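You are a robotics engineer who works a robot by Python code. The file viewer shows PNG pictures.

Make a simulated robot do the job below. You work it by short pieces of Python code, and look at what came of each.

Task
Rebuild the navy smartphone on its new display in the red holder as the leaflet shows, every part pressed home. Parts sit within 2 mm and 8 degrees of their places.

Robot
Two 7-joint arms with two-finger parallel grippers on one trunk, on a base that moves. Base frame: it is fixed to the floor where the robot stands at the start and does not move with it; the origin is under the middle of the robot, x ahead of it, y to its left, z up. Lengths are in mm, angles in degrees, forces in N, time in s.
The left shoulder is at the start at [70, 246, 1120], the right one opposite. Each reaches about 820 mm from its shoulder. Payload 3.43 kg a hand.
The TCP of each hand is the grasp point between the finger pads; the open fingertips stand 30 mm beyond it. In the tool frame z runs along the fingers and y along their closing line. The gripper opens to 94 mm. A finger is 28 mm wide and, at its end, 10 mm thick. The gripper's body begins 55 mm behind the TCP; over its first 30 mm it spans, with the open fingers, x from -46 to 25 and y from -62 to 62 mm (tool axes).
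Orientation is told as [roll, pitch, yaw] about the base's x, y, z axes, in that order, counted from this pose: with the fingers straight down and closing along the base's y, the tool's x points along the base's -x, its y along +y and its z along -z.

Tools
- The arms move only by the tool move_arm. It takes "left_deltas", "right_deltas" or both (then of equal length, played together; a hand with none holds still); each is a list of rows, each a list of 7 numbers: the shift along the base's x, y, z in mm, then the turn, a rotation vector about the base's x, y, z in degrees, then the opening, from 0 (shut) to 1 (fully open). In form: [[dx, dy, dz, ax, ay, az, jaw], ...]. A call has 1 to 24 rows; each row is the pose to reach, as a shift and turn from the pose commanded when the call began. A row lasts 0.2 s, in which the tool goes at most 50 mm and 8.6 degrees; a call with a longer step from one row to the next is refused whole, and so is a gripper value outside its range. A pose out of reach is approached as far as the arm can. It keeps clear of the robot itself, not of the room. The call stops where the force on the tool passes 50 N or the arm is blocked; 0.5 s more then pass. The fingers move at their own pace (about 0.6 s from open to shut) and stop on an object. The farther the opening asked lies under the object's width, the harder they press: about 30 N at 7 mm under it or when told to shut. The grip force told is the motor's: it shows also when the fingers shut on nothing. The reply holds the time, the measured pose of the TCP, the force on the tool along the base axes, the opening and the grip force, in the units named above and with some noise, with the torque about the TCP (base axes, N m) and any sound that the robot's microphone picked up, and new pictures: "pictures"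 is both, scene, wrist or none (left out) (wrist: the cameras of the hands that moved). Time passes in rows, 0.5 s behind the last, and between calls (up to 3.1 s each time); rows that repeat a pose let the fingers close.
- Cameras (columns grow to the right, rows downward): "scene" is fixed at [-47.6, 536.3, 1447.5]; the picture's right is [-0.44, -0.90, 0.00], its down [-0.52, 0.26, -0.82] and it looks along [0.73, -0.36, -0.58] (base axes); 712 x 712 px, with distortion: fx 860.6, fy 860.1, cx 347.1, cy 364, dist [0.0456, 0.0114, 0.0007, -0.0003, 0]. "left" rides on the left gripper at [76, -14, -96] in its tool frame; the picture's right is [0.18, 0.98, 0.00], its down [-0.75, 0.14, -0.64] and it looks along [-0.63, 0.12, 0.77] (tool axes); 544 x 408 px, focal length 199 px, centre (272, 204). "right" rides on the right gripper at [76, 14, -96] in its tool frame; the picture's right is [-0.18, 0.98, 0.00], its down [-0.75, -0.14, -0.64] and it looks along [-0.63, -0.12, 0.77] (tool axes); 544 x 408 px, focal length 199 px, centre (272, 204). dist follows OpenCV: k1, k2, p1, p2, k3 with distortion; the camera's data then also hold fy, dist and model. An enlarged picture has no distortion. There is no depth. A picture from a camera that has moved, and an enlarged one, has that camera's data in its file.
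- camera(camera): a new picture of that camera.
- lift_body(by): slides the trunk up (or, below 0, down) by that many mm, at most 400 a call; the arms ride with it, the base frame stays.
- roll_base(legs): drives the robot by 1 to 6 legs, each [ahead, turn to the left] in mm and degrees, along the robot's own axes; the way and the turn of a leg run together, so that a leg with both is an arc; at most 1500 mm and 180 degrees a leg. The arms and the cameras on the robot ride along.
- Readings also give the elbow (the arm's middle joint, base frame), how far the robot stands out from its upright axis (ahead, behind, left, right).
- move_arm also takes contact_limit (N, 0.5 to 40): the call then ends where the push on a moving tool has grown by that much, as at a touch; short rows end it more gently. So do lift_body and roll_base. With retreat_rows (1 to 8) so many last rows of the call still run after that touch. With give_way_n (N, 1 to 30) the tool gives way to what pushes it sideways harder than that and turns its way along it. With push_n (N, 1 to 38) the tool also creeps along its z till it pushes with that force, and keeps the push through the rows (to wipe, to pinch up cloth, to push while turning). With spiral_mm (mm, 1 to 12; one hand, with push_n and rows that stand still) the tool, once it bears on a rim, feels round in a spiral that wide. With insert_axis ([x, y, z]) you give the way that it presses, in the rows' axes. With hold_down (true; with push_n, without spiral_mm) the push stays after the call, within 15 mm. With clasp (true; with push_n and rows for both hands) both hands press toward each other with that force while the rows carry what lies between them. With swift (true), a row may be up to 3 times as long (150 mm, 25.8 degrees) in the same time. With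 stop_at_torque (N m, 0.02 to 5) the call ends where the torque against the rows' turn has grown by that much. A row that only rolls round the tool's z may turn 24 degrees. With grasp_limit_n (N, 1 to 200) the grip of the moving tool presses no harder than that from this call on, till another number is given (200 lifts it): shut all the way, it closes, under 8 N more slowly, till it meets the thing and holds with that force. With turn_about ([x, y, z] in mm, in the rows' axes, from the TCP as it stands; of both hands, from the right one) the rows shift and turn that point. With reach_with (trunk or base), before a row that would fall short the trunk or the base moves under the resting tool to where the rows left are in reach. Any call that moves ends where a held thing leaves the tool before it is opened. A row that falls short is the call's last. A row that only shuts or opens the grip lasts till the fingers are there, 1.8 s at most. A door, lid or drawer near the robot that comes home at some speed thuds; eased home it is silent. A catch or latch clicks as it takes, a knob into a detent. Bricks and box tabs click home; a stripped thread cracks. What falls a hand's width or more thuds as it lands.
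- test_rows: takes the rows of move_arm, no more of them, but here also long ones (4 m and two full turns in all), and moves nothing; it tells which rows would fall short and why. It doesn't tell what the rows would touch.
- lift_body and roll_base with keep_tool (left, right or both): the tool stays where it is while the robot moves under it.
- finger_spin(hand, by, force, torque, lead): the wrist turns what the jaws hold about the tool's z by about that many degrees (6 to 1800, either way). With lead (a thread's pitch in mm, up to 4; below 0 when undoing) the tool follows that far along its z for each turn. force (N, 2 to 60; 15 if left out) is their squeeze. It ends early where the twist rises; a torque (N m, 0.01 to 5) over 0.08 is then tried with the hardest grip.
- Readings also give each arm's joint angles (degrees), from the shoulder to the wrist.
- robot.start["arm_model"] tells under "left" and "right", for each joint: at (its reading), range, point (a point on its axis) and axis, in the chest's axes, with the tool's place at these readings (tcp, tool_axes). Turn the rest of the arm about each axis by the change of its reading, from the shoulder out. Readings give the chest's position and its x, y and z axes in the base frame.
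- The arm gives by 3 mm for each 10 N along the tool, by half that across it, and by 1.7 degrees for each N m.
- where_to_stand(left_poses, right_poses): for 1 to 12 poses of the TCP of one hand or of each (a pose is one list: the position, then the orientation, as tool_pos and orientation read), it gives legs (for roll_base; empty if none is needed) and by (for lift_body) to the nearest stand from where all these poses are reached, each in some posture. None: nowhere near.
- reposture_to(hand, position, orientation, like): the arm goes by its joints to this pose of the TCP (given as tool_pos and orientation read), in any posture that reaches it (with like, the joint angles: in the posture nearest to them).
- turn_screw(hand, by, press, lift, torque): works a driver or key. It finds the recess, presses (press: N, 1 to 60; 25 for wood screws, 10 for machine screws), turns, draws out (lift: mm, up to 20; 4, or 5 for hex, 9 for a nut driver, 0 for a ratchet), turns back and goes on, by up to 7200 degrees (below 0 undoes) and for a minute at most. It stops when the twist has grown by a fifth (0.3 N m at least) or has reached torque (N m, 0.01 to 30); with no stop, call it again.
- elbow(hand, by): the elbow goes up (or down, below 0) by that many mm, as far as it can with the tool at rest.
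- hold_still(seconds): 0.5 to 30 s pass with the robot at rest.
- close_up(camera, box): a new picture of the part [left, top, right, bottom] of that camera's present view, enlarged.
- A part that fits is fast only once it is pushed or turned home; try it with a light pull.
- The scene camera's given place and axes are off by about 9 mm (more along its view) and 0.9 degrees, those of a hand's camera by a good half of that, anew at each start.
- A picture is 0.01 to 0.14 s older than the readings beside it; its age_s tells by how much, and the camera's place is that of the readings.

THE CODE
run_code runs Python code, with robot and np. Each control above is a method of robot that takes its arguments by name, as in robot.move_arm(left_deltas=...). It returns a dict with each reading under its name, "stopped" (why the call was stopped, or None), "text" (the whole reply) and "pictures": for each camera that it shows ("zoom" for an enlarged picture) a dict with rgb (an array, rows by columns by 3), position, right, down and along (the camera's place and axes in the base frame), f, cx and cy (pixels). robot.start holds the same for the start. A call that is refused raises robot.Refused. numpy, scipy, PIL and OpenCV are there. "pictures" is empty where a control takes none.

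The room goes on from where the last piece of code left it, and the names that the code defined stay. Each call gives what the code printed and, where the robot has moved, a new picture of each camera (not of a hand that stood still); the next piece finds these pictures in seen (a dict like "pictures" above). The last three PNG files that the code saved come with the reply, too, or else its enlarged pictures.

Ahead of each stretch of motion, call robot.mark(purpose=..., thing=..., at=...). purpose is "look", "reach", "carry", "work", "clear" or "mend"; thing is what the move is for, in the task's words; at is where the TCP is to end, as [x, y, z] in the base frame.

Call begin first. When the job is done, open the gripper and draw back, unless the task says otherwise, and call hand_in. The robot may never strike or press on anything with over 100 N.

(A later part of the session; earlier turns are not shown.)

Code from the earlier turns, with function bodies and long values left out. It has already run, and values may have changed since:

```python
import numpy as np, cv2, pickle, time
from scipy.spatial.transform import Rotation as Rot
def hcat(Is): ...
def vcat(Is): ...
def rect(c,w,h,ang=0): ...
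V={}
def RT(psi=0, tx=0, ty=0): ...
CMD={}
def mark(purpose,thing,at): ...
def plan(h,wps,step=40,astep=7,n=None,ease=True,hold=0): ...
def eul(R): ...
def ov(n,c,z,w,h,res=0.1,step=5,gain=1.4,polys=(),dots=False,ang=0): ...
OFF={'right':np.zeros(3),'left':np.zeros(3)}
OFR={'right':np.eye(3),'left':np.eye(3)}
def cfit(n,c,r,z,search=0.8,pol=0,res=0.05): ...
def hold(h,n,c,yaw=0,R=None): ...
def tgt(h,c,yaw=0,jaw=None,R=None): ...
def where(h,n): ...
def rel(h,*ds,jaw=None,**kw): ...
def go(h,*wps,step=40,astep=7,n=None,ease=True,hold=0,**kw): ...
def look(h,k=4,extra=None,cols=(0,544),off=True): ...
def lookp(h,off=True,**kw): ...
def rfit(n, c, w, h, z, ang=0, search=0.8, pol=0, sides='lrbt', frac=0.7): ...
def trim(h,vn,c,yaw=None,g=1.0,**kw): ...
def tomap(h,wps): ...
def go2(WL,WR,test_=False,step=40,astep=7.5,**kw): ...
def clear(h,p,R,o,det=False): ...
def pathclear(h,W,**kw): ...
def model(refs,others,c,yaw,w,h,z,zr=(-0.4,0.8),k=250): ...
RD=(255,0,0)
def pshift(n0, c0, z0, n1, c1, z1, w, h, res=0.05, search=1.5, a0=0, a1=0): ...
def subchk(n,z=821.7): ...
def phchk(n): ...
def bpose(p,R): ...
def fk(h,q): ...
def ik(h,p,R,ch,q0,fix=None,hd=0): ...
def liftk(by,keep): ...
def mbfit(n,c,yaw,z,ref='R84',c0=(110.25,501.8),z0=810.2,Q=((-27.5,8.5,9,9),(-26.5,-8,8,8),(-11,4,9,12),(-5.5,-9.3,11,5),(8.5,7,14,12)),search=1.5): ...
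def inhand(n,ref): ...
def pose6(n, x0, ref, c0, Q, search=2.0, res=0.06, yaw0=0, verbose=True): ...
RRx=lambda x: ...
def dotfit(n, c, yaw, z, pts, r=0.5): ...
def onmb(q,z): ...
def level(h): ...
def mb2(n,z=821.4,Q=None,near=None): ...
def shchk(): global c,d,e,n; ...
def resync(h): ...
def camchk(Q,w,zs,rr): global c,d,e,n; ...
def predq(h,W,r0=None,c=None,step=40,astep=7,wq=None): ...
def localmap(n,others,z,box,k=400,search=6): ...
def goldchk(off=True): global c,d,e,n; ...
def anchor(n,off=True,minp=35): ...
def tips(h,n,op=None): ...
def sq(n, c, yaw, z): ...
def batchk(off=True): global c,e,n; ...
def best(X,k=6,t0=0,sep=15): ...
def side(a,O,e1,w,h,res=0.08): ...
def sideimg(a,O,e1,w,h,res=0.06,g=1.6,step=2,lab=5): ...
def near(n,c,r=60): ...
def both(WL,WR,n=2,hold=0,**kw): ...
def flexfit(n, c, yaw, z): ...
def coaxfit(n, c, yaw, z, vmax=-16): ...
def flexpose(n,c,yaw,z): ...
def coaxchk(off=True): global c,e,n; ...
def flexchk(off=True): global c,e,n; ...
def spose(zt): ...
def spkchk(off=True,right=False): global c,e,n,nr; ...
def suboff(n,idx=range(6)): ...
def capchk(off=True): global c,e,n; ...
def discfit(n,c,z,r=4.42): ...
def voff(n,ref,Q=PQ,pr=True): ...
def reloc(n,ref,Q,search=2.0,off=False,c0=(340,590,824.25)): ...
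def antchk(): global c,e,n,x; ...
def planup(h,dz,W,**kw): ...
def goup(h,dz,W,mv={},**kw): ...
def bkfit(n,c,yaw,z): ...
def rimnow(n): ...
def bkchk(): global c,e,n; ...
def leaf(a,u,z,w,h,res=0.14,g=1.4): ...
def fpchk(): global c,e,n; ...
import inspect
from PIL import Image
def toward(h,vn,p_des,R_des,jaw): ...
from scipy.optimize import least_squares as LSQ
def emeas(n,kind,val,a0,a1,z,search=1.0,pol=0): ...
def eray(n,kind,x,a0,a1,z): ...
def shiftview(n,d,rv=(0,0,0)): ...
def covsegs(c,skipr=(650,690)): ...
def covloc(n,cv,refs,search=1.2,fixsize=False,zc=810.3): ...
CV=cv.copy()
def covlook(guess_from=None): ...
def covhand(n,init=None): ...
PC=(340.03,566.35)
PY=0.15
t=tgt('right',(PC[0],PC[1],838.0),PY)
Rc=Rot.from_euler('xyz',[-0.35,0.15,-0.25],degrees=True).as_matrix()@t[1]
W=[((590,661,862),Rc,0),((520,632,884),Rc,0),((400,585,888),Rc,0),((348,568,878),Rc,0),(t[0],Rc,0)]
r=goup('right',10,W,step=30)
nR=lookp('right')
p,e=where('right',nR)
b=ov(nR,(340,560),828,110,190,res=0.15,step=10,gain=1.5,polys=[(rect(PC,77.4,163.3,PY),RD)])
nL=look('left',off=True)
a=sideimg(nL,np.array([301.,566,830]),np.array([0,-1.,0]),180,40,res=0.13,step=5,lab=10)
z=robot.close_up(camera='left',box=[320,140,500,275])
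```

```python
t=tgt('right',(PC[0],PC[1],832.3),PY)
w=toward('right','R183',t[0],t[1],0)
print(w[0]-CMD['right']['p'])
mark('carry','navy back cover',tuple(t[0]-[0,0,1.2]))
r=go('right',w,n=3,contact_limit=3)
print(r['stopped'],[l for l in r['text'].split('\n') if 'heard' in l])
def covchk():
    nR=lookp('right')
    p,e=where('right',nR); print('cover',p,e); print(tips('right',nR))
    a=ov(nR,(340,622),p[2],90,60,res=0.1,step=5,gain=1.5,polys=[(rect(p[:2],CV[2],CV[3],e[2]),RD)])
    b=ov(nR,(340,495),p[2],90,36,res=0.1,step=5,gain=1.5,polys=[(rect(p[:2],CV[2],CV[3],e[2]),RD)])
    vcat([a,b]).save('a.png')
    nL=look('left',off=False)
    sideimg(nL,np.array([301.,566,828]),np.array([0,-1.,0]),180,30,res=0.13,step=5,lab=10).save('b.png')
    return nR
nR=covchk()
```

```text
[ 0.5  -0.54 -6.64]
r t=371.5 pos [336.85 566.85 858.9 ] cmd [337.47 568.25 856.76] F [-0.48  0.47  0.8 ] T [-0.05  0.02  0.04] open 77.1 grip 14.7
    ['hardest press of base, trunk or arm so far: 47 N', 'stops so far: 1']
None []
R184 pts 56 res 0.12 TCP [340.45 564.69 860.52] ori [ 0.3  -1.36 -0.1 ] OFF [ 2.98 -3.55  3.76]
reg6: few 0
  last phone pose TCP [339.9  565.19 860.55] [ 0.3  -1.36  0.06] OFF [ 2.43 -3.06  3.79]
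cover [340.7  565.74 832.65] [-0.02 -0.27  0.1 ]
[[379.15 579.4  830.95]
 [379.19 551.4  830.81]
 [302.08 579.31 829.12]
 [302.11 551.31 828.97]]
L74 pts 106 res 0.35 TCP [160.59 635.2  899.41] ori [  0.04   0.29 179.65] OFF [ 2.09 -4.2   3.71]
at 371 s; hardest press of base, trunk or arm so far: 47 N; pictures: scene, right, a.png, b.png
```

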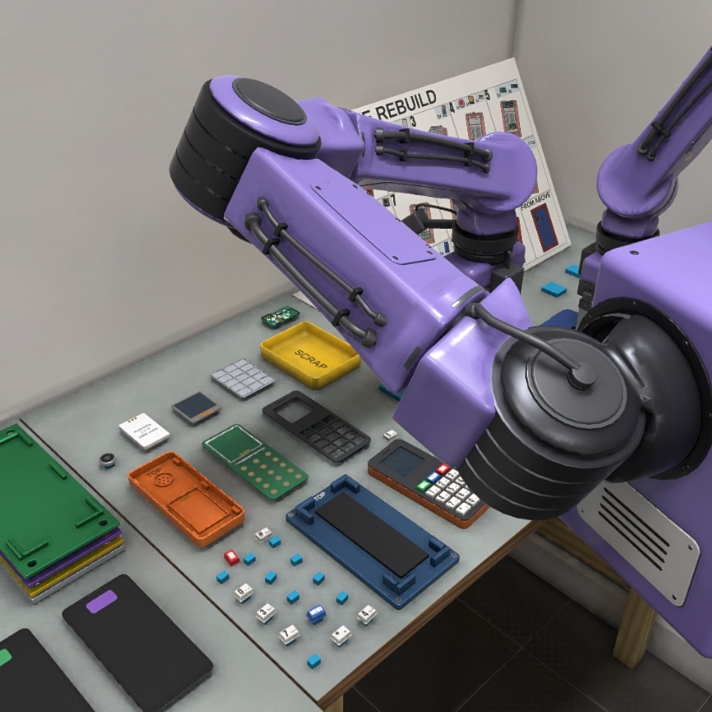

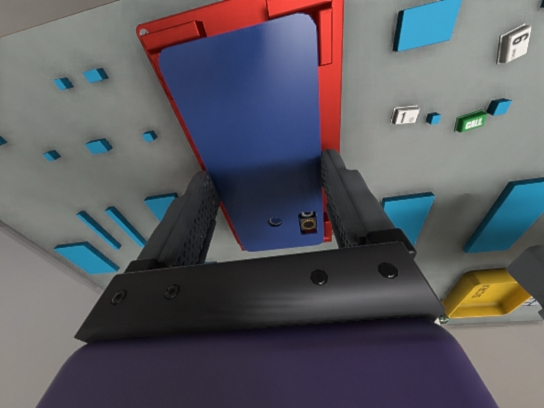

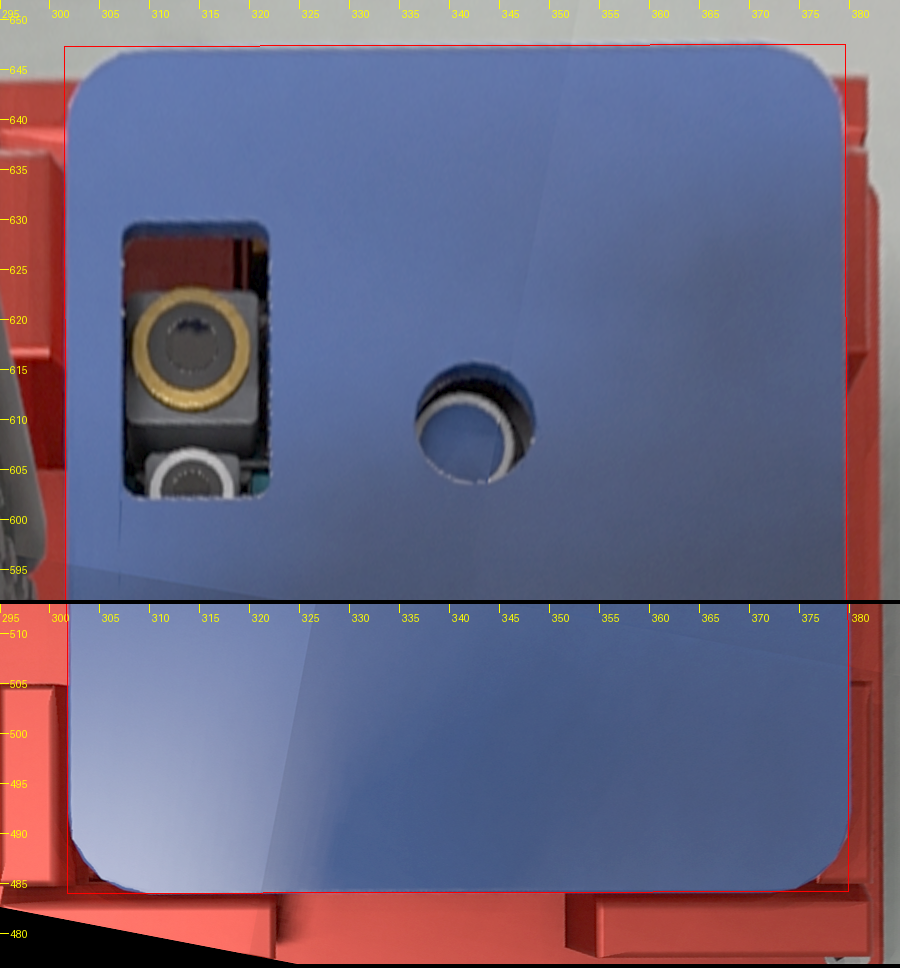

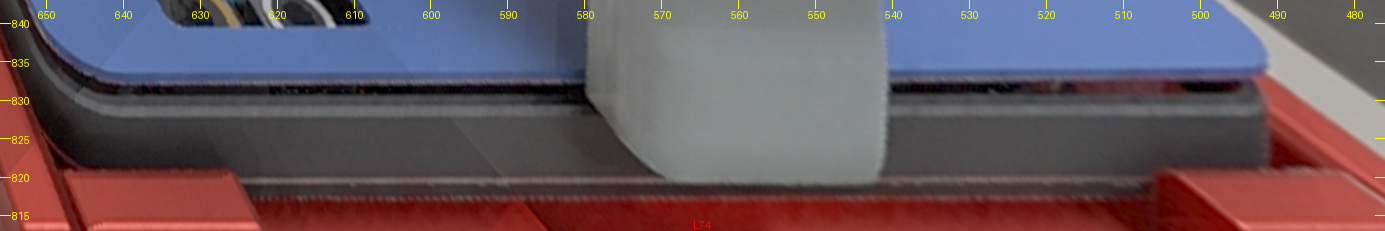

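```python
r=rel('right',(-0.45,0.45,-0.9),n=1,contact_limit=3)
print(r['stopped'],[l for l in r['text'].split('\n') if 'heard' in l])
nR=covchk()
```

```text
r t=372.1 pos [336.95 566.5  857.8 ] cmd [337.02 568.7  855.86] F [ 0.75  1.02 -0.2 ] T [ 0.07  0.01 -0.01] open 77.1 grip 15.0
    ['hardest press of base, trunk or arm so far: 47 N', 'stops so far: 1']
None []
R185 pts 55 res 0.16 TCP [339.49 565.01 859.22] ori [ 0.32 -1.39 -0.11] OFF [ 2.47 -3.69  3.35]
reg6: few 0
  last phone pose TCP [338.95 565.51 859.25] [ 0.32 -1.39  0.05] OFF [ 1.93 -3.19  3.38]
cover [339.75 566.07 831.34] [-0.01 -0.3   0.09]
[[378.21 579.71 829.67]
 [378.24 551.71 829.51]
 [301.14 579.65 827.8 ]
 [301.16 551.65 827.64]]
L75 pts 107 res 0.40 TCP [160.81 635.3  899.32] ori [  0.04   0.28 179.64] OFF [ 2.31 -4.1   3.62]
at 372 s; hardest press of base, trunk or arm so far: 47 N; pictures: scene, a.png, b.png
```

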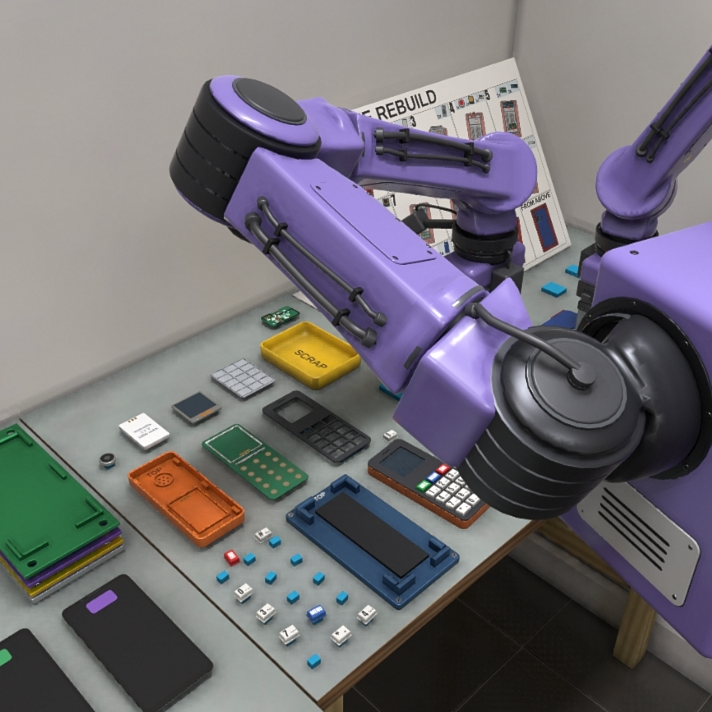

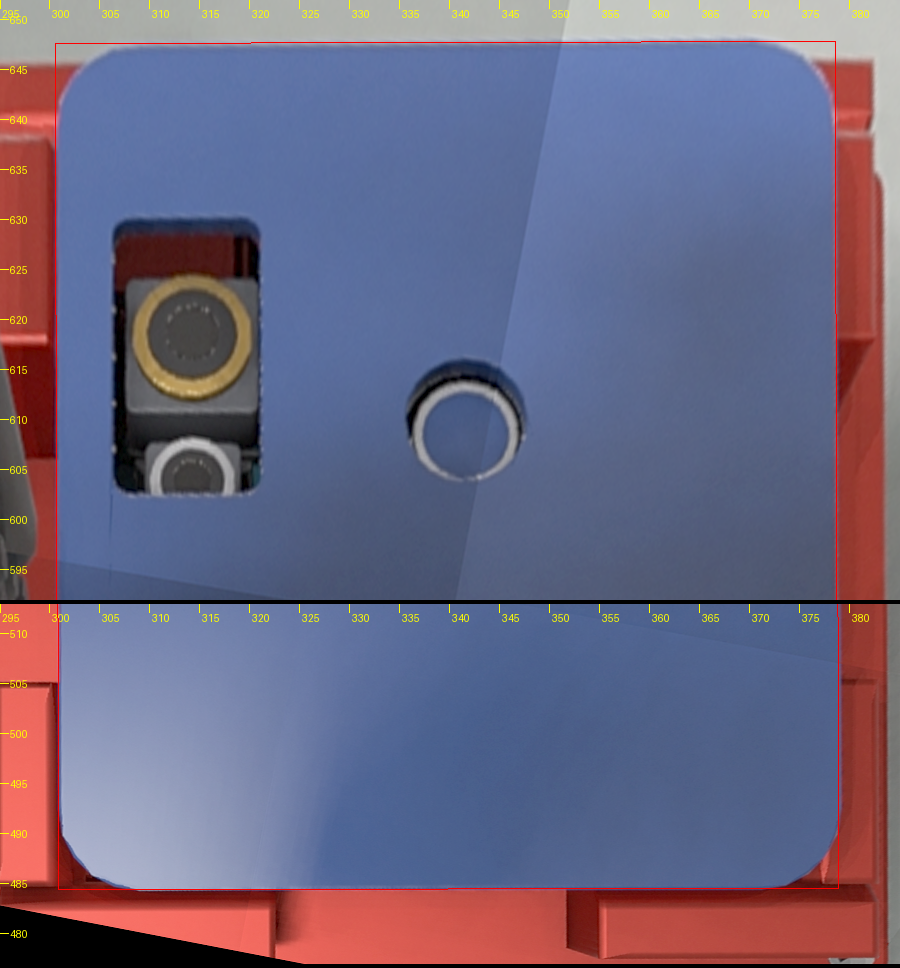

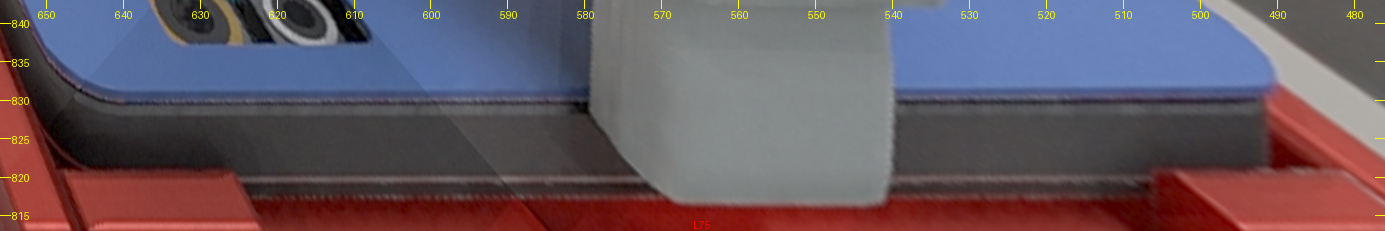

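```python
mark('clear','navy back cover',tuple(CMD['right']['p']+OFF['right']))
r=go('right',(CMD['right']['p'],CMD['right']['R'],83),n=1,hold=1,grasp_limit_n=200)
print([l for l in r['text'].split('\n') if 'heard' in l])
def covseat(n,z0=830.8,verbose=False,segs=None):
    # pose of the cover in view n (view fixed)
    v=V[n]; x=np.array([PC[0],PC[1],z0,0,0,PY])
    for it in range(3):
        Rc=Rot.from_euler('xyz',x[3:],degrees=True).as_matrix()
        w=dict(v); w['o']=Rc.T@(v['o']-x[:3]); w['R']=Rc.T@v['R']; V['T']=w
        obs=[]
        for kind,s,a0,a1 in (segs or covsegs((0,0))):
            val=s*CV[2]/2 if kind=='u' else s*CV[3]/2
            m=emeas('T',kind,val,a0,a1,0,search=1.2 if it==0 else 0.5); obs.append((kind,s,eray('T',kind,m,a0,a1,0)))
        def fun(y):
            Ry=Rot.from_euler('xyz',y[3:],degrees=True).as_matrix(); o=Ry.T@(v['o']-y[:3]); r=[]
            for kind,s,d in obs:
                D=Ry.T@v['R']@d; X=o-D*o[2]/D[2]
                r.append(((X[0]-s*CV[2]/2) if kind=='u' else (X[1]-s*CV[3]/2))/0.1)
            return np.r_[r,y[3:5]/0.5]
        s_=LSQ(fun,x,loss='soft_l1'); x=s_.x
    print(n,'cover',x.round(2),'res',np.round(s_.fun[:-2],1))
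    return x
covseat('R185',831.3)
nR=lookp('right'); x=covseat(nR); print(tips('right',nR))
def covshow(nR,x):
    a=ov(nR,(340,622),x[2],90,60,res=0.1,step=5,gain=1.5,polys=[(rect(PC,CV[2],CV[3],PY),RD)])
    b=ov(nR,(340,495),x[2],90,36,res=0.1,step=5,gain=1.5,polys=[(rect(PC,CV[2],CV[3],PY),RD)])
    vcat([a,b]).save('a.png')
    nL=look('left',off=False)
    sideimg(nL,np.array([301.,566,828]),np.array([0,-1.,0]),180,30,res=0.13,step=5,lab=10).save('b.png')
covshow(nR,x)
```

```text
r t=372.9 pos [337.01 566.69 857.7 ] cmd [337.02 568.7  855.86] F [-0.47 -0.48 -0.2 ] T [0.01 0.02 0.03] open 83.1 grip 0.1
    ['hardest press of base, trunk or arm so far: 47 N', 'stops so far: 1']
[]
R185 cover [339.76 566.07 831.38  -0.04  -0.27   0.15] res [-0.1  0.3  0.2 -0.1 -0.1 -0.3  0.1  0.2 -0.2  0.1 -0.   0.2 -0.1 -0.4  0.3]
R186 pts 55 res 0.24 TCP [339.53 565.17 859.09] ori [ 0.29 -1.36 -0.1 ] OFF [ 2.51 -3.53  3.22]
reg6: few 0
  last phone pose TCP [338.98 565.67 859.12] [ 0.29 -1.36  0.06] OFF [ 1.96 -3.03  3.25]
R186 cover [340.15 566.19 830.54   0.26  -0.04   0.19] res [ 0.   0.3  0.1 -0.2 -0.1 -0.3  0.2  0.2 -0.3  0.   0.   0.2 -0.1 -0.5  0.3]
[[381.23 579.87 829.58]
 [381.26 551.87 829.44]
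 [298.16 579.78 827.61]
 [298.19 551.78 827.47]]
L76 pts 107 res 0.47 TCP [160.7  635.22 899.38] ori [  0.04   0.28 179.64] OFF [ 2.2  -4.18  3.68]
at 373 s; hardest press of base, trunk or arm so far: 47 N; pictures: scene, right, a.png, b.png
```

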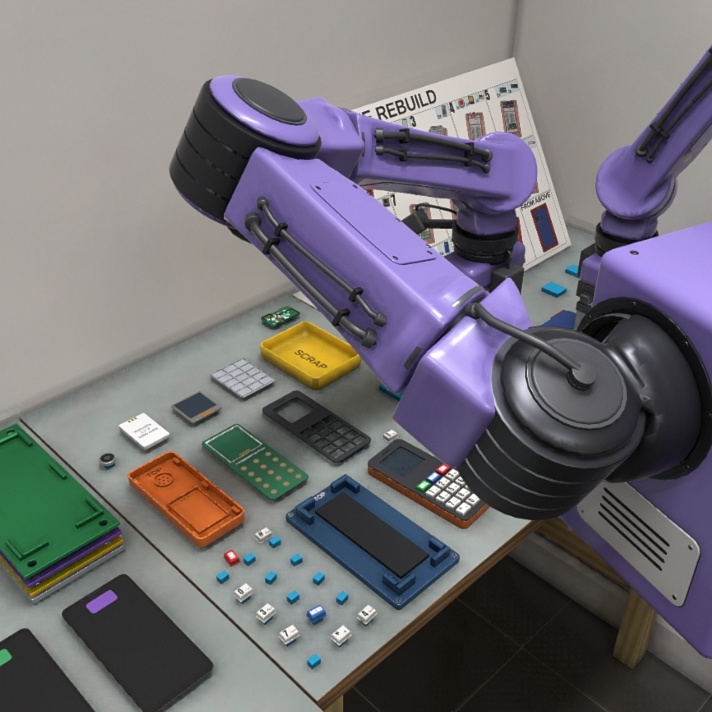

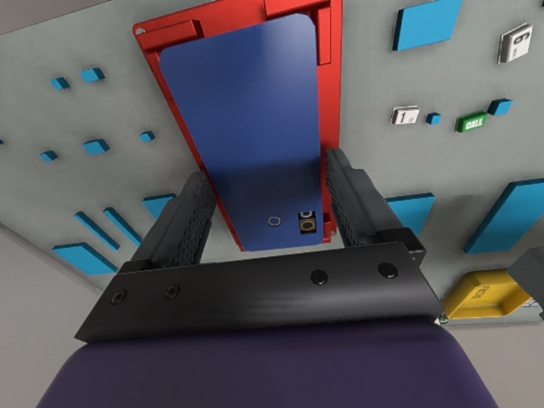

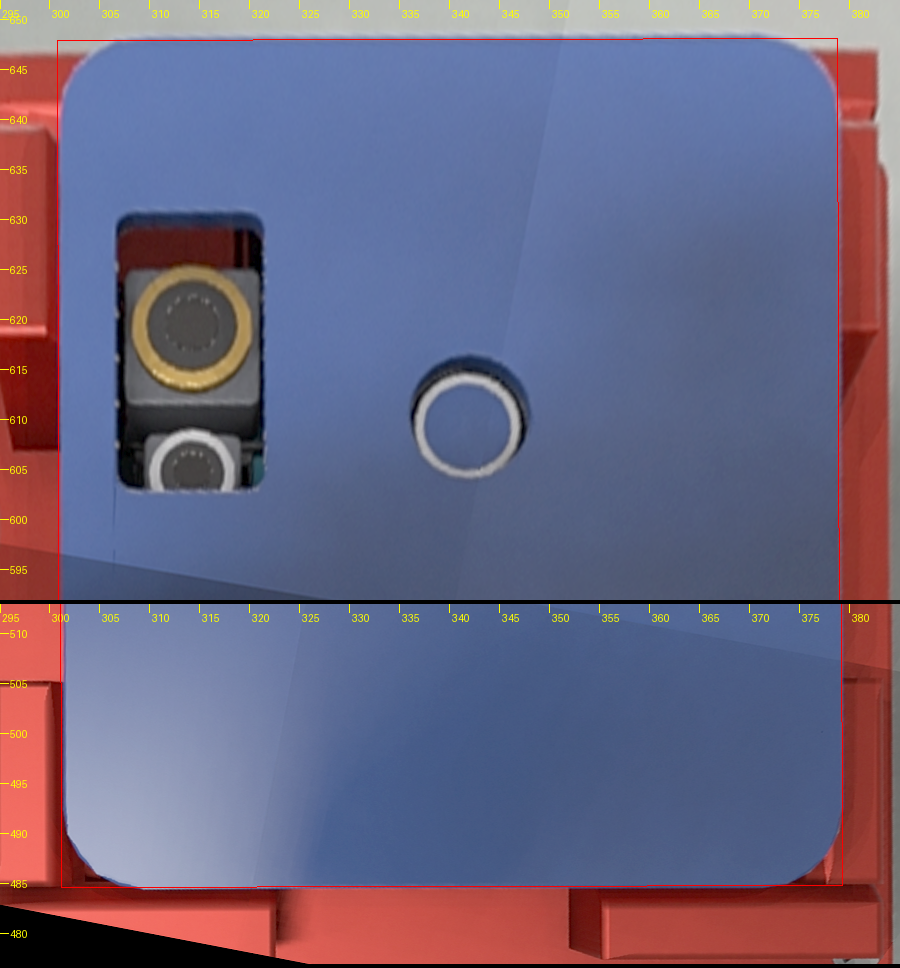

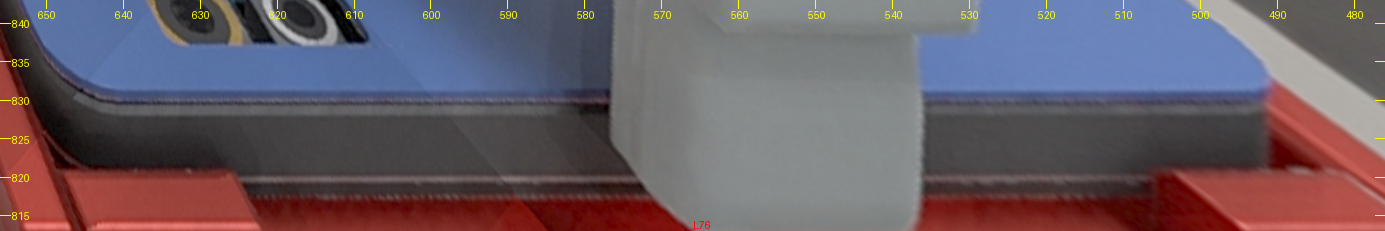

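```python
mark('work','navy back cover',(340.1,566.3,860))
p0=CMD['right']['p'].copy(); R0=CMD['right']['R'].copy()
R1=Rot.from_euler('xyz',[-0.2,1.1,0],degrees=True).as_matrix()@R0
r=go('right',(p0+[0,0,7.5],R0,83),n=1,ease=False) if False else None
rows,end=plan('right',[(p0+[0,0,7.5],R0,83),(p0+[1.0,0.6,8],R1,0)],n=3,hold=1) if False else (None,None)
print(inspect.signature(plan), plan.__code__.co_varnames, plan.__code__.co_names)
Image.new('RGB',(8,8)).save('a.png')
```

```text
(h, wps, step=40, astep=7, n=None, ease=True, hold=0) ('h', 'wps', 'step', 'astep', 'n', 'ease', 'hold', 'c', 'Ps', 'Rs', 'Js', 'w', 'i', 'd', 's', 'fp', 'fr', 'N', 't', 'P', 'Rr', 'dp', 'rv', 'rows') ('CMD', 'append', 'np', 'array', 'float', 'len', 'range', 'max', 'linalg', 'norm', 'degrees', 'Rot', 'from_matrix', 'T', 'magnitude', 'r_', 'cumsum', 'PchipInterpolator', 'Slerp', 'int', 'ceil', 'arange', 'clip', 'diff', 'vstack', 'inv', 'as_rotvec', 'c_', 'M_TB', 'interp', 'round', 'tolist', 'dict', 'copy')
at 373 s; hardest press of base, trunk or arm so far: 47 N; pictures: a.png
```

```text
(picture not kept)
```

```python
OFF['right']=np.array([2.0,-3.0,3.2])
W=[(p0+OFF['right']+[0.8,0.6,9],OFR['right']@R1,0)]
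rows,end=planup('right',8,W,n=1,hold=2); print(np.round(rows,2))
ok=rows[0][6]>0.87 and rows[0][2]>3
if ok:
    r=goup('right',8,W,n=1,hold=2)
    r=rel('right',(0,0,-15),n=6,contact_limit=18)
    print(r['stopped'],[l for l in r['text'].split('\n') if 'heard' in l])
    nR=lookp('right'); x=covseat(nR,829.6); print(tips('right',nR))
    covshow(nR,x)
```

```text
[[ 0.    0.    8.    0.    0.    0.    0.88]
 [ 0.82 -0.58  9.    0.98  0.53  0.    0.  ]
 [ 0.82 -0.58  9.    0.98  0.53  0.    0.  ]
 [ 0.82 -0.58  9.    0.98  0.53  0.    0.  ]]
r t=374.0 pos [336.29 566.09 865.8 ] cmd [337.82 569.3  864.86] F [-0.32 -0.   -0.1 ] T [0.02 0.   0.01] open 0.0 grip 23.4
    ['hardest press of base, trunk or arm so far: 47 N', 'stops so far: 1']
r t=376.0 pos [337.29 568.18 856.2 ] cmd [337.82 569.3  855.6 ] F [-0.7   0.12  4.4 ] T [-0.07  0.01 -0.02] open 0.0 grip 23.8
    ['heard: snap', 'hardest press of base, trunk or arm so far: 47 N', 'stops so far: 1', "stopped in row 6 (right hand): the force on the tool changed by as much as was asked; the commanded pose now lies on the row's line, as far along as the tool got"]
stopped in row 6 (right hand): the force on the tool changed by as much as was asked; the commanded pose now lies on the row's line, as far along as the tool got ['heard: snap']
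R187 pts 57 res 0.29 TCP [340.16 566.18 859.89] ori [ 0.08  0.09 -0.1 ] OFF [ 2.34 -3.12  4.29]
reg6: few 0
  last phone pose TCP [339.61 566.67 859.92] [0.08 0.09 0.06] OFF [ 1.78 -2.62  4.32]
R187 cover [340.31 566.31 829.27   0.49  -0.56   0.05] res [ 0.5  0.7 -0.2 -0.4 -0.1 -1.  -0.3 -0.3  2.5 -0.1 -0.4  0.3  0.5 -0.  -0.3]
[[339.54 580.72 829.34]
 [339.57 552.72 829.3 ]
 [339.54 580.72 829.34]
 [339.57 552.72 829.3 ]]
L77 pts 108 res 0.42 TCP [160.38 634.64 899.67] ori [ -0.01   0.3  179.63] OFF [ 1.88 -4.76  3.97]
at 376 s; hardest press of base, trunk or arm so far: 47 N; pictures: scene, right, a.png, b.png
```

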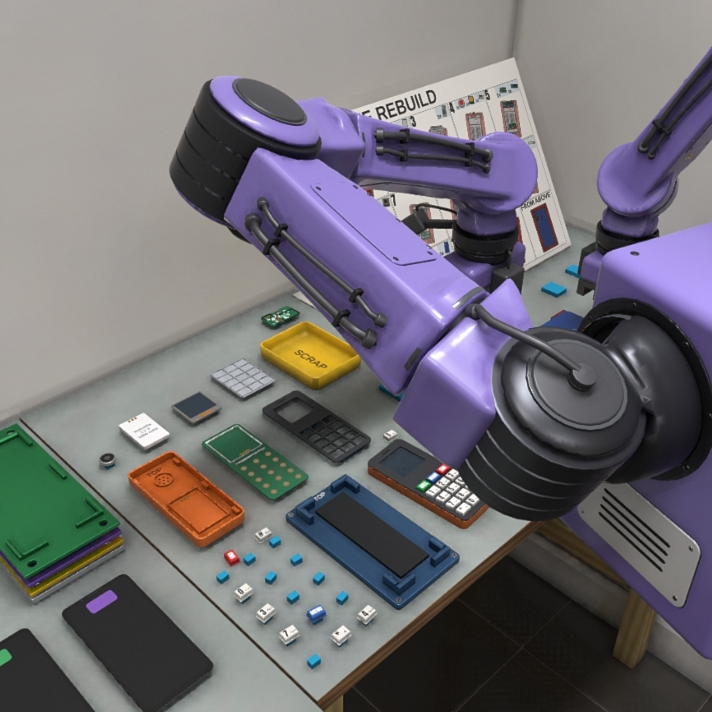

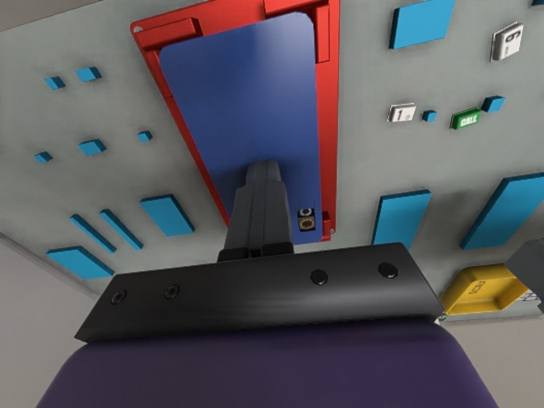

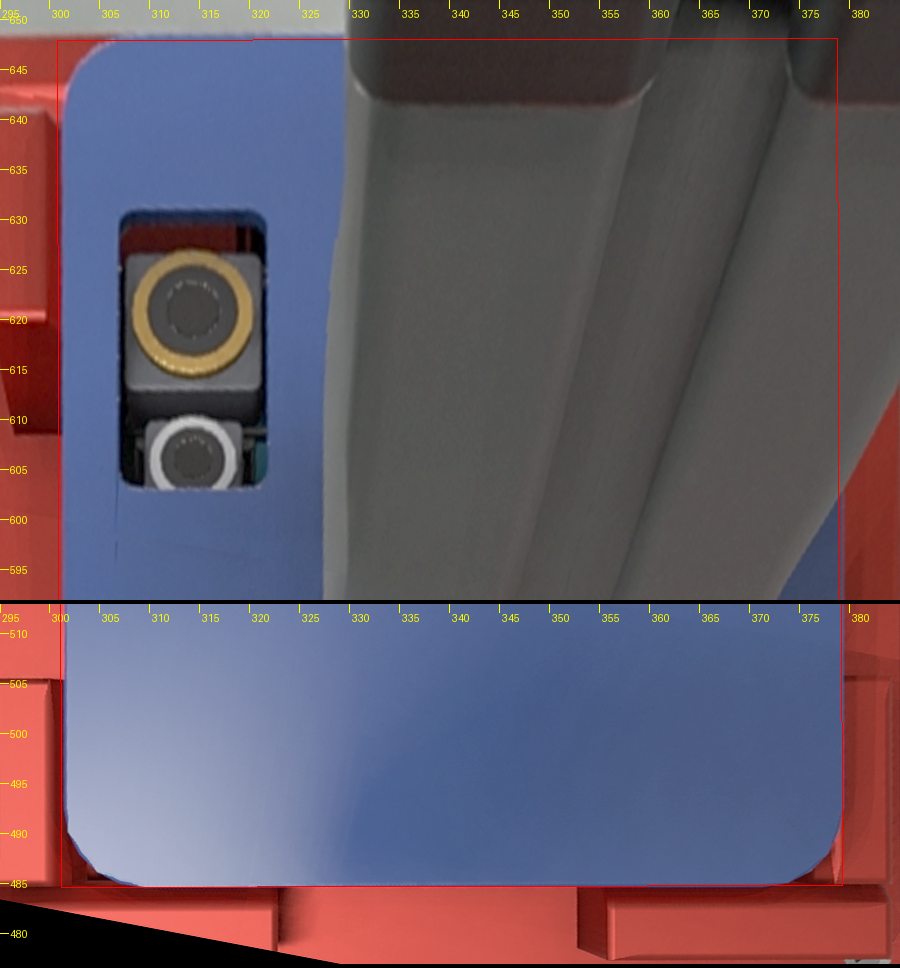

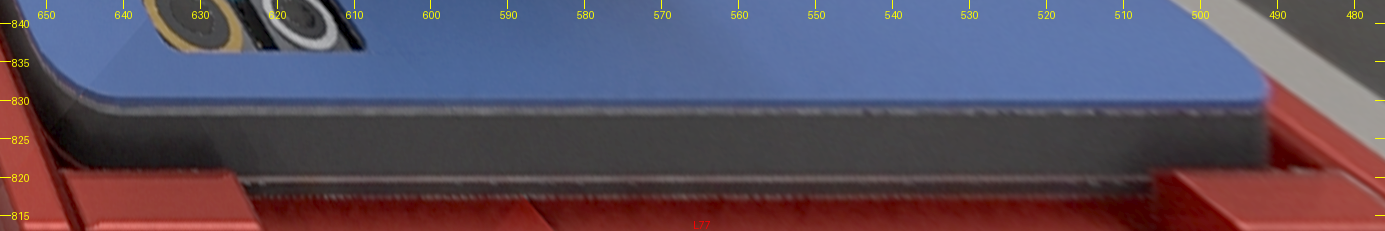

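```python
OFF['right']=np.array([2.0,-3.0,3.2]); OFF['left']=np.array([1.2,-3.9,4.0])
WC=(314.15,616.6)
tL=tgt('left',(WC[0],WC[1],838.0),0.15); print(tL[0],eul(tL[1]))
pR=CMD['right']['p']+OFF['right']; pL=CMD['left']['p']+OFF['left']
WR=[(pR+[0,0,16],RT(0),0),((375,564,905),RT(0),20),((450,560,930),RT(0),60),((500,556,938),RT(0),80)]
RcL=Rot.from_euler('xyz',[0,-0.2,0.3],degrees=True).as_matrix()@tL[1]
WL=[((215,628,899),RcL,0),((285,619.5,889),RcL,0),((310,617,877),RcL,0),(tL[0],RcL,0)]
go2(WL,WR,test_=True,step=25)
print(pathclear('right',WR)); print(pathclear('left',WL)); print(predq('right',WR)[:,:3])
a,ea=plan('left',tomap('left',WL),n=9); b,eb=plan('right',tomap('right',WR),n=9)
for x,y in zip(a,b): print(np.round(x,1),np.round(y,1))
Image.new('RGB',(8,8)).save('a.png')
```

```text
[314.44 616.59 866.91] [   0.2    -0.07 -179.75]
9 every row is in reach
[99.0, 99.0, 99.0, 99.0, 99.0, 99.0]
[99.0, 99.0, 99.0, 99.0, 99.0]
[[ 351.78  367.54 1344.45]
 [ 369.21  349.44 1351.91]
 [ 385.9   336.35 1354.8 ]
 [ 403.03  326.11 1354.71]
 [ 418.48  318.52 1352.71]
 [ 431.94  313.17 1349.57]]
[  2.8 -15.8  -0.1   0.    0.1   0.3   0. ] [ 0.  -0.2 18.  -0.1  0.1 -0.1  0. ]
[  6.  -33.4  -0.3   0.1   0.1   0.5   0. ] [  3.1 -12.3  33.2  -0.1   0.1  -0.1   0.1]
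[  9.5 -52.3  -0.6   0.1   0.2   0.9   0. ] [  8.4 -33.2  45.7  -0.1   0.1  -0.1   0.2]
[ 13.2 -72.1  -1.7   0.1   0.2   0.9   0. ] [ 13.7 -53.   55.1  -0.1   0.1  -0.1   0.3]
[ 17.1 -92.2  -4.2   0.1   0.2   0.9   0. ] [ 19.6 -74.7  62.8  -0.1   0.1  -0.1   0.5]
[  20.9 -111.7   -7.8    0.1    0.2    0.9    0. ] [ 25.5 -96.8  68.9  -0.1   0.1  -0.1   0.6]
[  24.7 -129.9  -12.4    0.1    0.2    0.9    0. ] [  30.8 -117.8   73.5   -0.1    0.1   -0.1    0.7]
[  28.3 -146.3  -20.4    0.1    0.2    0.9    0. ] [  35.6 -137.6   77.    -0.1    0.1   -0.1    0.8]
[  29.8 -153.   -32.8    0.1    0.2    0.9    0. ] [  39.7 -155.5   79.2   -0.1    0.1   -0.1    0.9]
at 376 s; hardest press of base, trunk or arm so far: 47 N; pictures: scene, a.png
```

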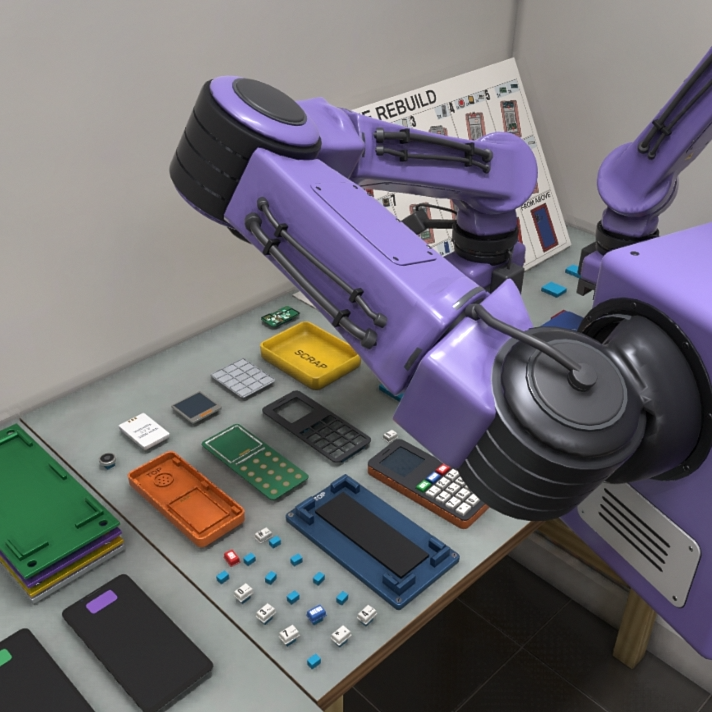

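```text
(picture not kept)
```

```python
mark('carry','camera glass',tuple(tL[0]))
r=go2(WL,WR,step=25)
print(r['stopped'],[l for l in r['text'].split('\n') if 'heard' in l])
nL=lookp('left'); nR=lookp('right',off=False)
p,e=where('left',nL); print('glass',p,e); print(tips('left',nL))
a=ov(nL,(320,616),829.3,60,76,res=0.08,step=5,gain=1.6,polys=[(rect(WC,15,27.85,PY),RD),(rect(PC,CV[2],CV[3],PY),RD)])
b=ov(nL,(320,616),p[2],60,76,res=0.08,step=5,gain=1.6,polys=[(rect(p[:2],18.65,31.4,e[2]),RD)])
hcat([a,b]).save('a.png')
ov(nR,(340,566),829.3,110,190,res=0.17,step=10,gain=1.5,polys=[(rect(PC,CV[2],CV[3],PY),RD)]).save('b.png')
```

```text
l t=378.4 pos [311.14 617.47 862.5 ] cmd [313.24 620.49 862.91] F [-0.53 -0.35  0.3 ] T [-0.01  0.01 -0.03] open 18.3 grip 8.0
    ['hardest press of base, trunk or arm so far: 47 N', 'stops so far: 1']
r t=378.4 pos [497.76 557.26 935.6 ] cmd [498.  559.  934.8] F [-0.92  0.4  -0.5 ] T [0.02 0.03 0.03] open 79.8 grip 0.0
    ['hardest press of base, trunk or arm so far: 47 N', 'stops so far: 1']
None []
L78 pts 85 res 0.37 TCP [315.08 616.92 865.85] ori [   0.13    0.19 -179.72] OFF [ 1.85 -3.58  2.94]
reg6: few 0
  last phone pose TCP [314.39 617.35 865.88] [   0.13    0.19 -179.56] OFF [ 1.16 -3.15  2.97]
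R188 pts 17 res 0.13 TCP [499.76 556.11 938.07] ori [ 0.35 -0.5  -0.27] OFF [ 1.76 -2.89  3.27]
reg6: few 0
  last phone pose TCP [499.23 557.06 938.1 ] [ 0.35 -0.5  -0.11] OFF [ 1.23 -1.94  3.3 ]
glass [314.24 617.39 836.96] [ 0.07 -0.26  0.35]
[[305.45 603.21 835.28]
 [305.24 631.21 835.22]
 [323.75 603.35 835.34]
 [323.54 631.35 835.28]]
at 378 s; hardest press of base, trunk or arm so far: 47 N; pictures: scene, right, left, a.png, b.png
```

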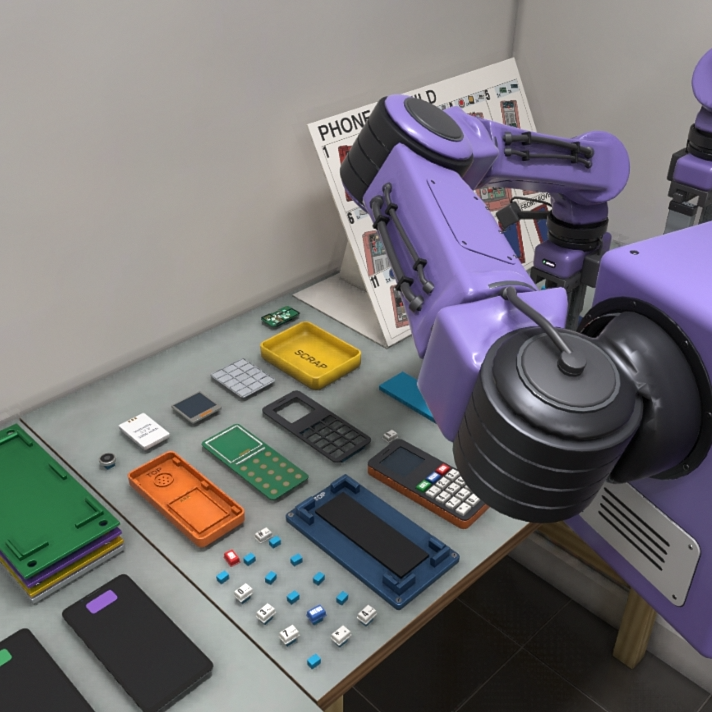

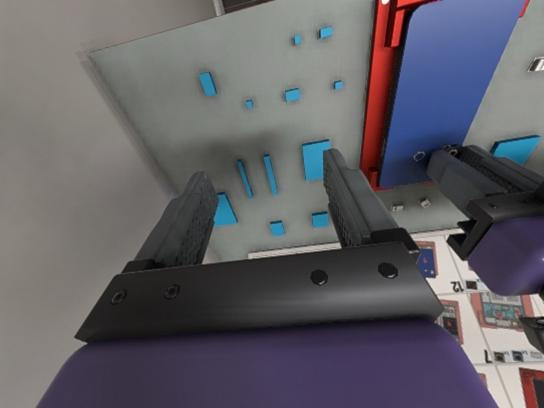

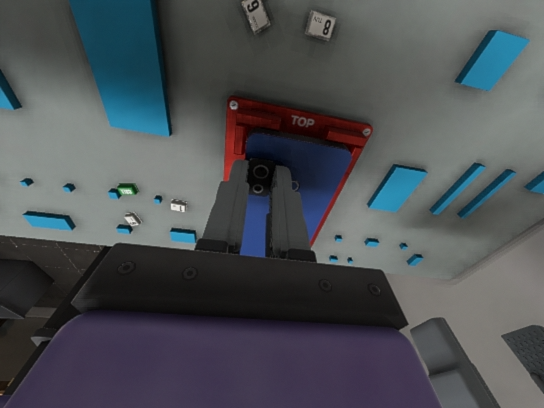

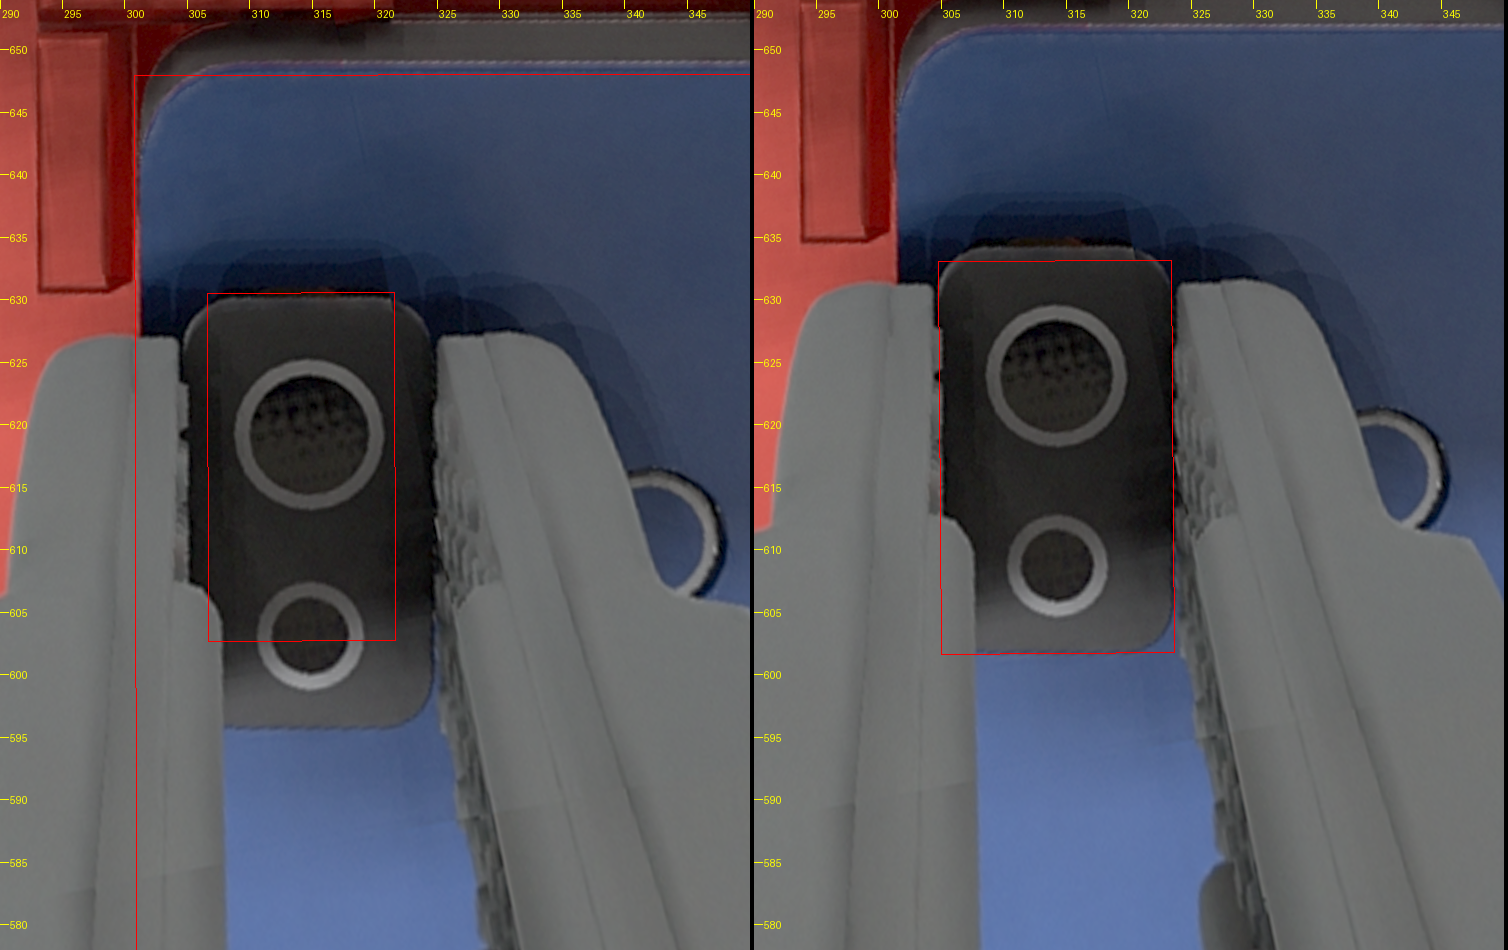

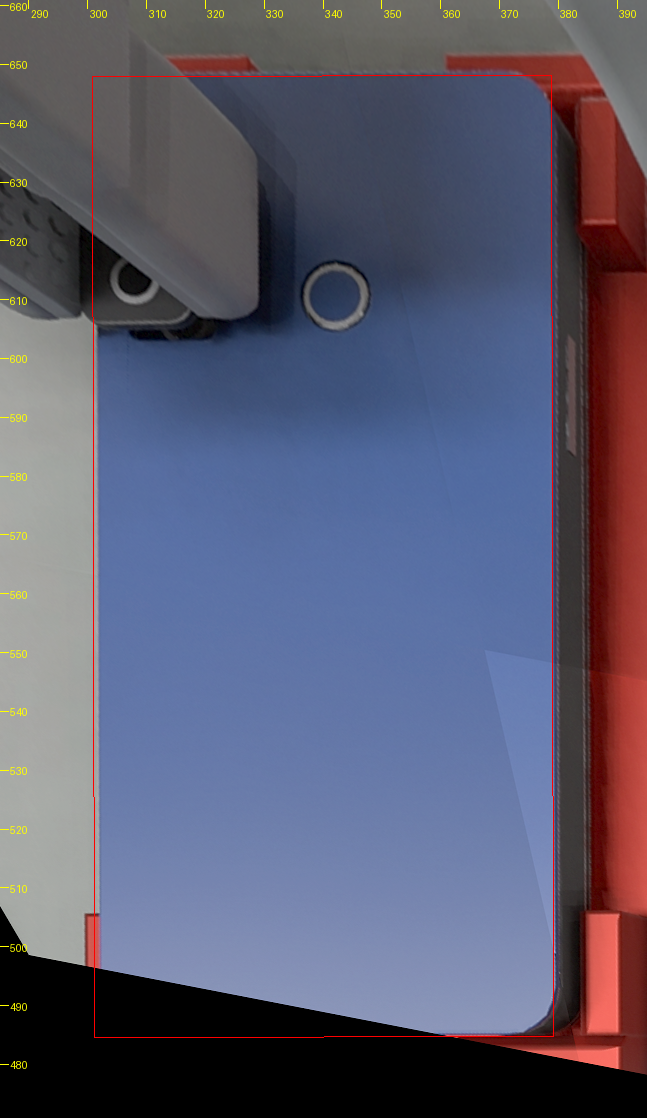

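```python
def glchk(show=True):
    nL=lookp('left')
    p,e=where('left',nL); 
    ue=np.mean([emeas(nL,'u',301.25,a,a+3,829.3,search=0.9) for a in (631,635)]); ve=np.mean([emeas(nL,'v',648.35,a,a+8,829.3,search=0.6) for a in (312,330)])
    b1=cfit(nL,(p[0],p[1]+6.55),5.61,p[2],search=1.0,pol=-1); b2=cfit(nL,(p[0],p[1]-8.65),4.02,p[2],search=1.0,pol=-1)
    print('glass(hand)',p,e,'edges',round(ue,2),round(ve,2),'rings',b1,b2,np.linalg.norm(b1[:2]-b2[:2])); print(tips('left',nL))
    a=ov(nL,(320,622),829.3,56,64,res=0.08,step=5,gain=1.8,polys=[(rect((314.2,617.1),15,27.85,PY),RD)])
    b=ov(nL,(320,622),p[2],56,64,res=0.08,step=5,gain=1.8,polys=[(rect((314.2,617.1),18.65,31.4,PY),RD)])
    hcat([a,b]).save('a.png')
    return nL
print(emeas('L78','u',301.25,631,638,829.3,search=0.9),[emeas('L78','v',648.35,a,a+8,829.3,search=0.6) for a in (312,330)])
mark('carry','camera glass',(314.4,617.1,860.8))
r=trim('left','L78',(314.2,617.15,832.9),0.15,n=2,contact_limit=3)
print(r['stopped'],[l for l in r['text'].split('\n') if 'heard' in l])
nL=glchk()
```

```text
301.1636047363281 [648.7428588867188, 648.697265625]
l t=379.4 pos [312.12 617.89 859.2 ] cmd [313.2  620.26 858.85] F [ 0.25  0.44 -0.6 ] T [ 0.01 -0.03 -0.02] open 18.3 grip 8.2
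    ['hardest press of base, trunk or arm so far: 47 N', 'stops so far: 1']
None []
L79 pts 79 res 0.40 TCP [315.33 616.18 861.63] ori [   0.08    0.23 -179.7 ] OFF [ 2.13 -4.08  2.78]
reg6: few 0
  last phone pose TCP [314.64 616.61 861.66] [   0.08    0.23 -179.54] OFF [ 1.44 -3.65  2.81]
glass(hand) [314.5  616.67 832.75] [ 0.12 -0.3   0.36] edges 301.17 648.71 rings [314.45 623.2    5.61   0.01] [314.54 608.03   4.01   0.  ] 15.172515865109373
[[305.73 602.49 831.04]
 [305.5  630.49 831.  ]
 [324.03 602.64 831.12]
 [323.8  630.64 831.08]]
at 379 s; hardest press of base, trunk or arm so far: 47 N; pictures: scene, left, a.png
```

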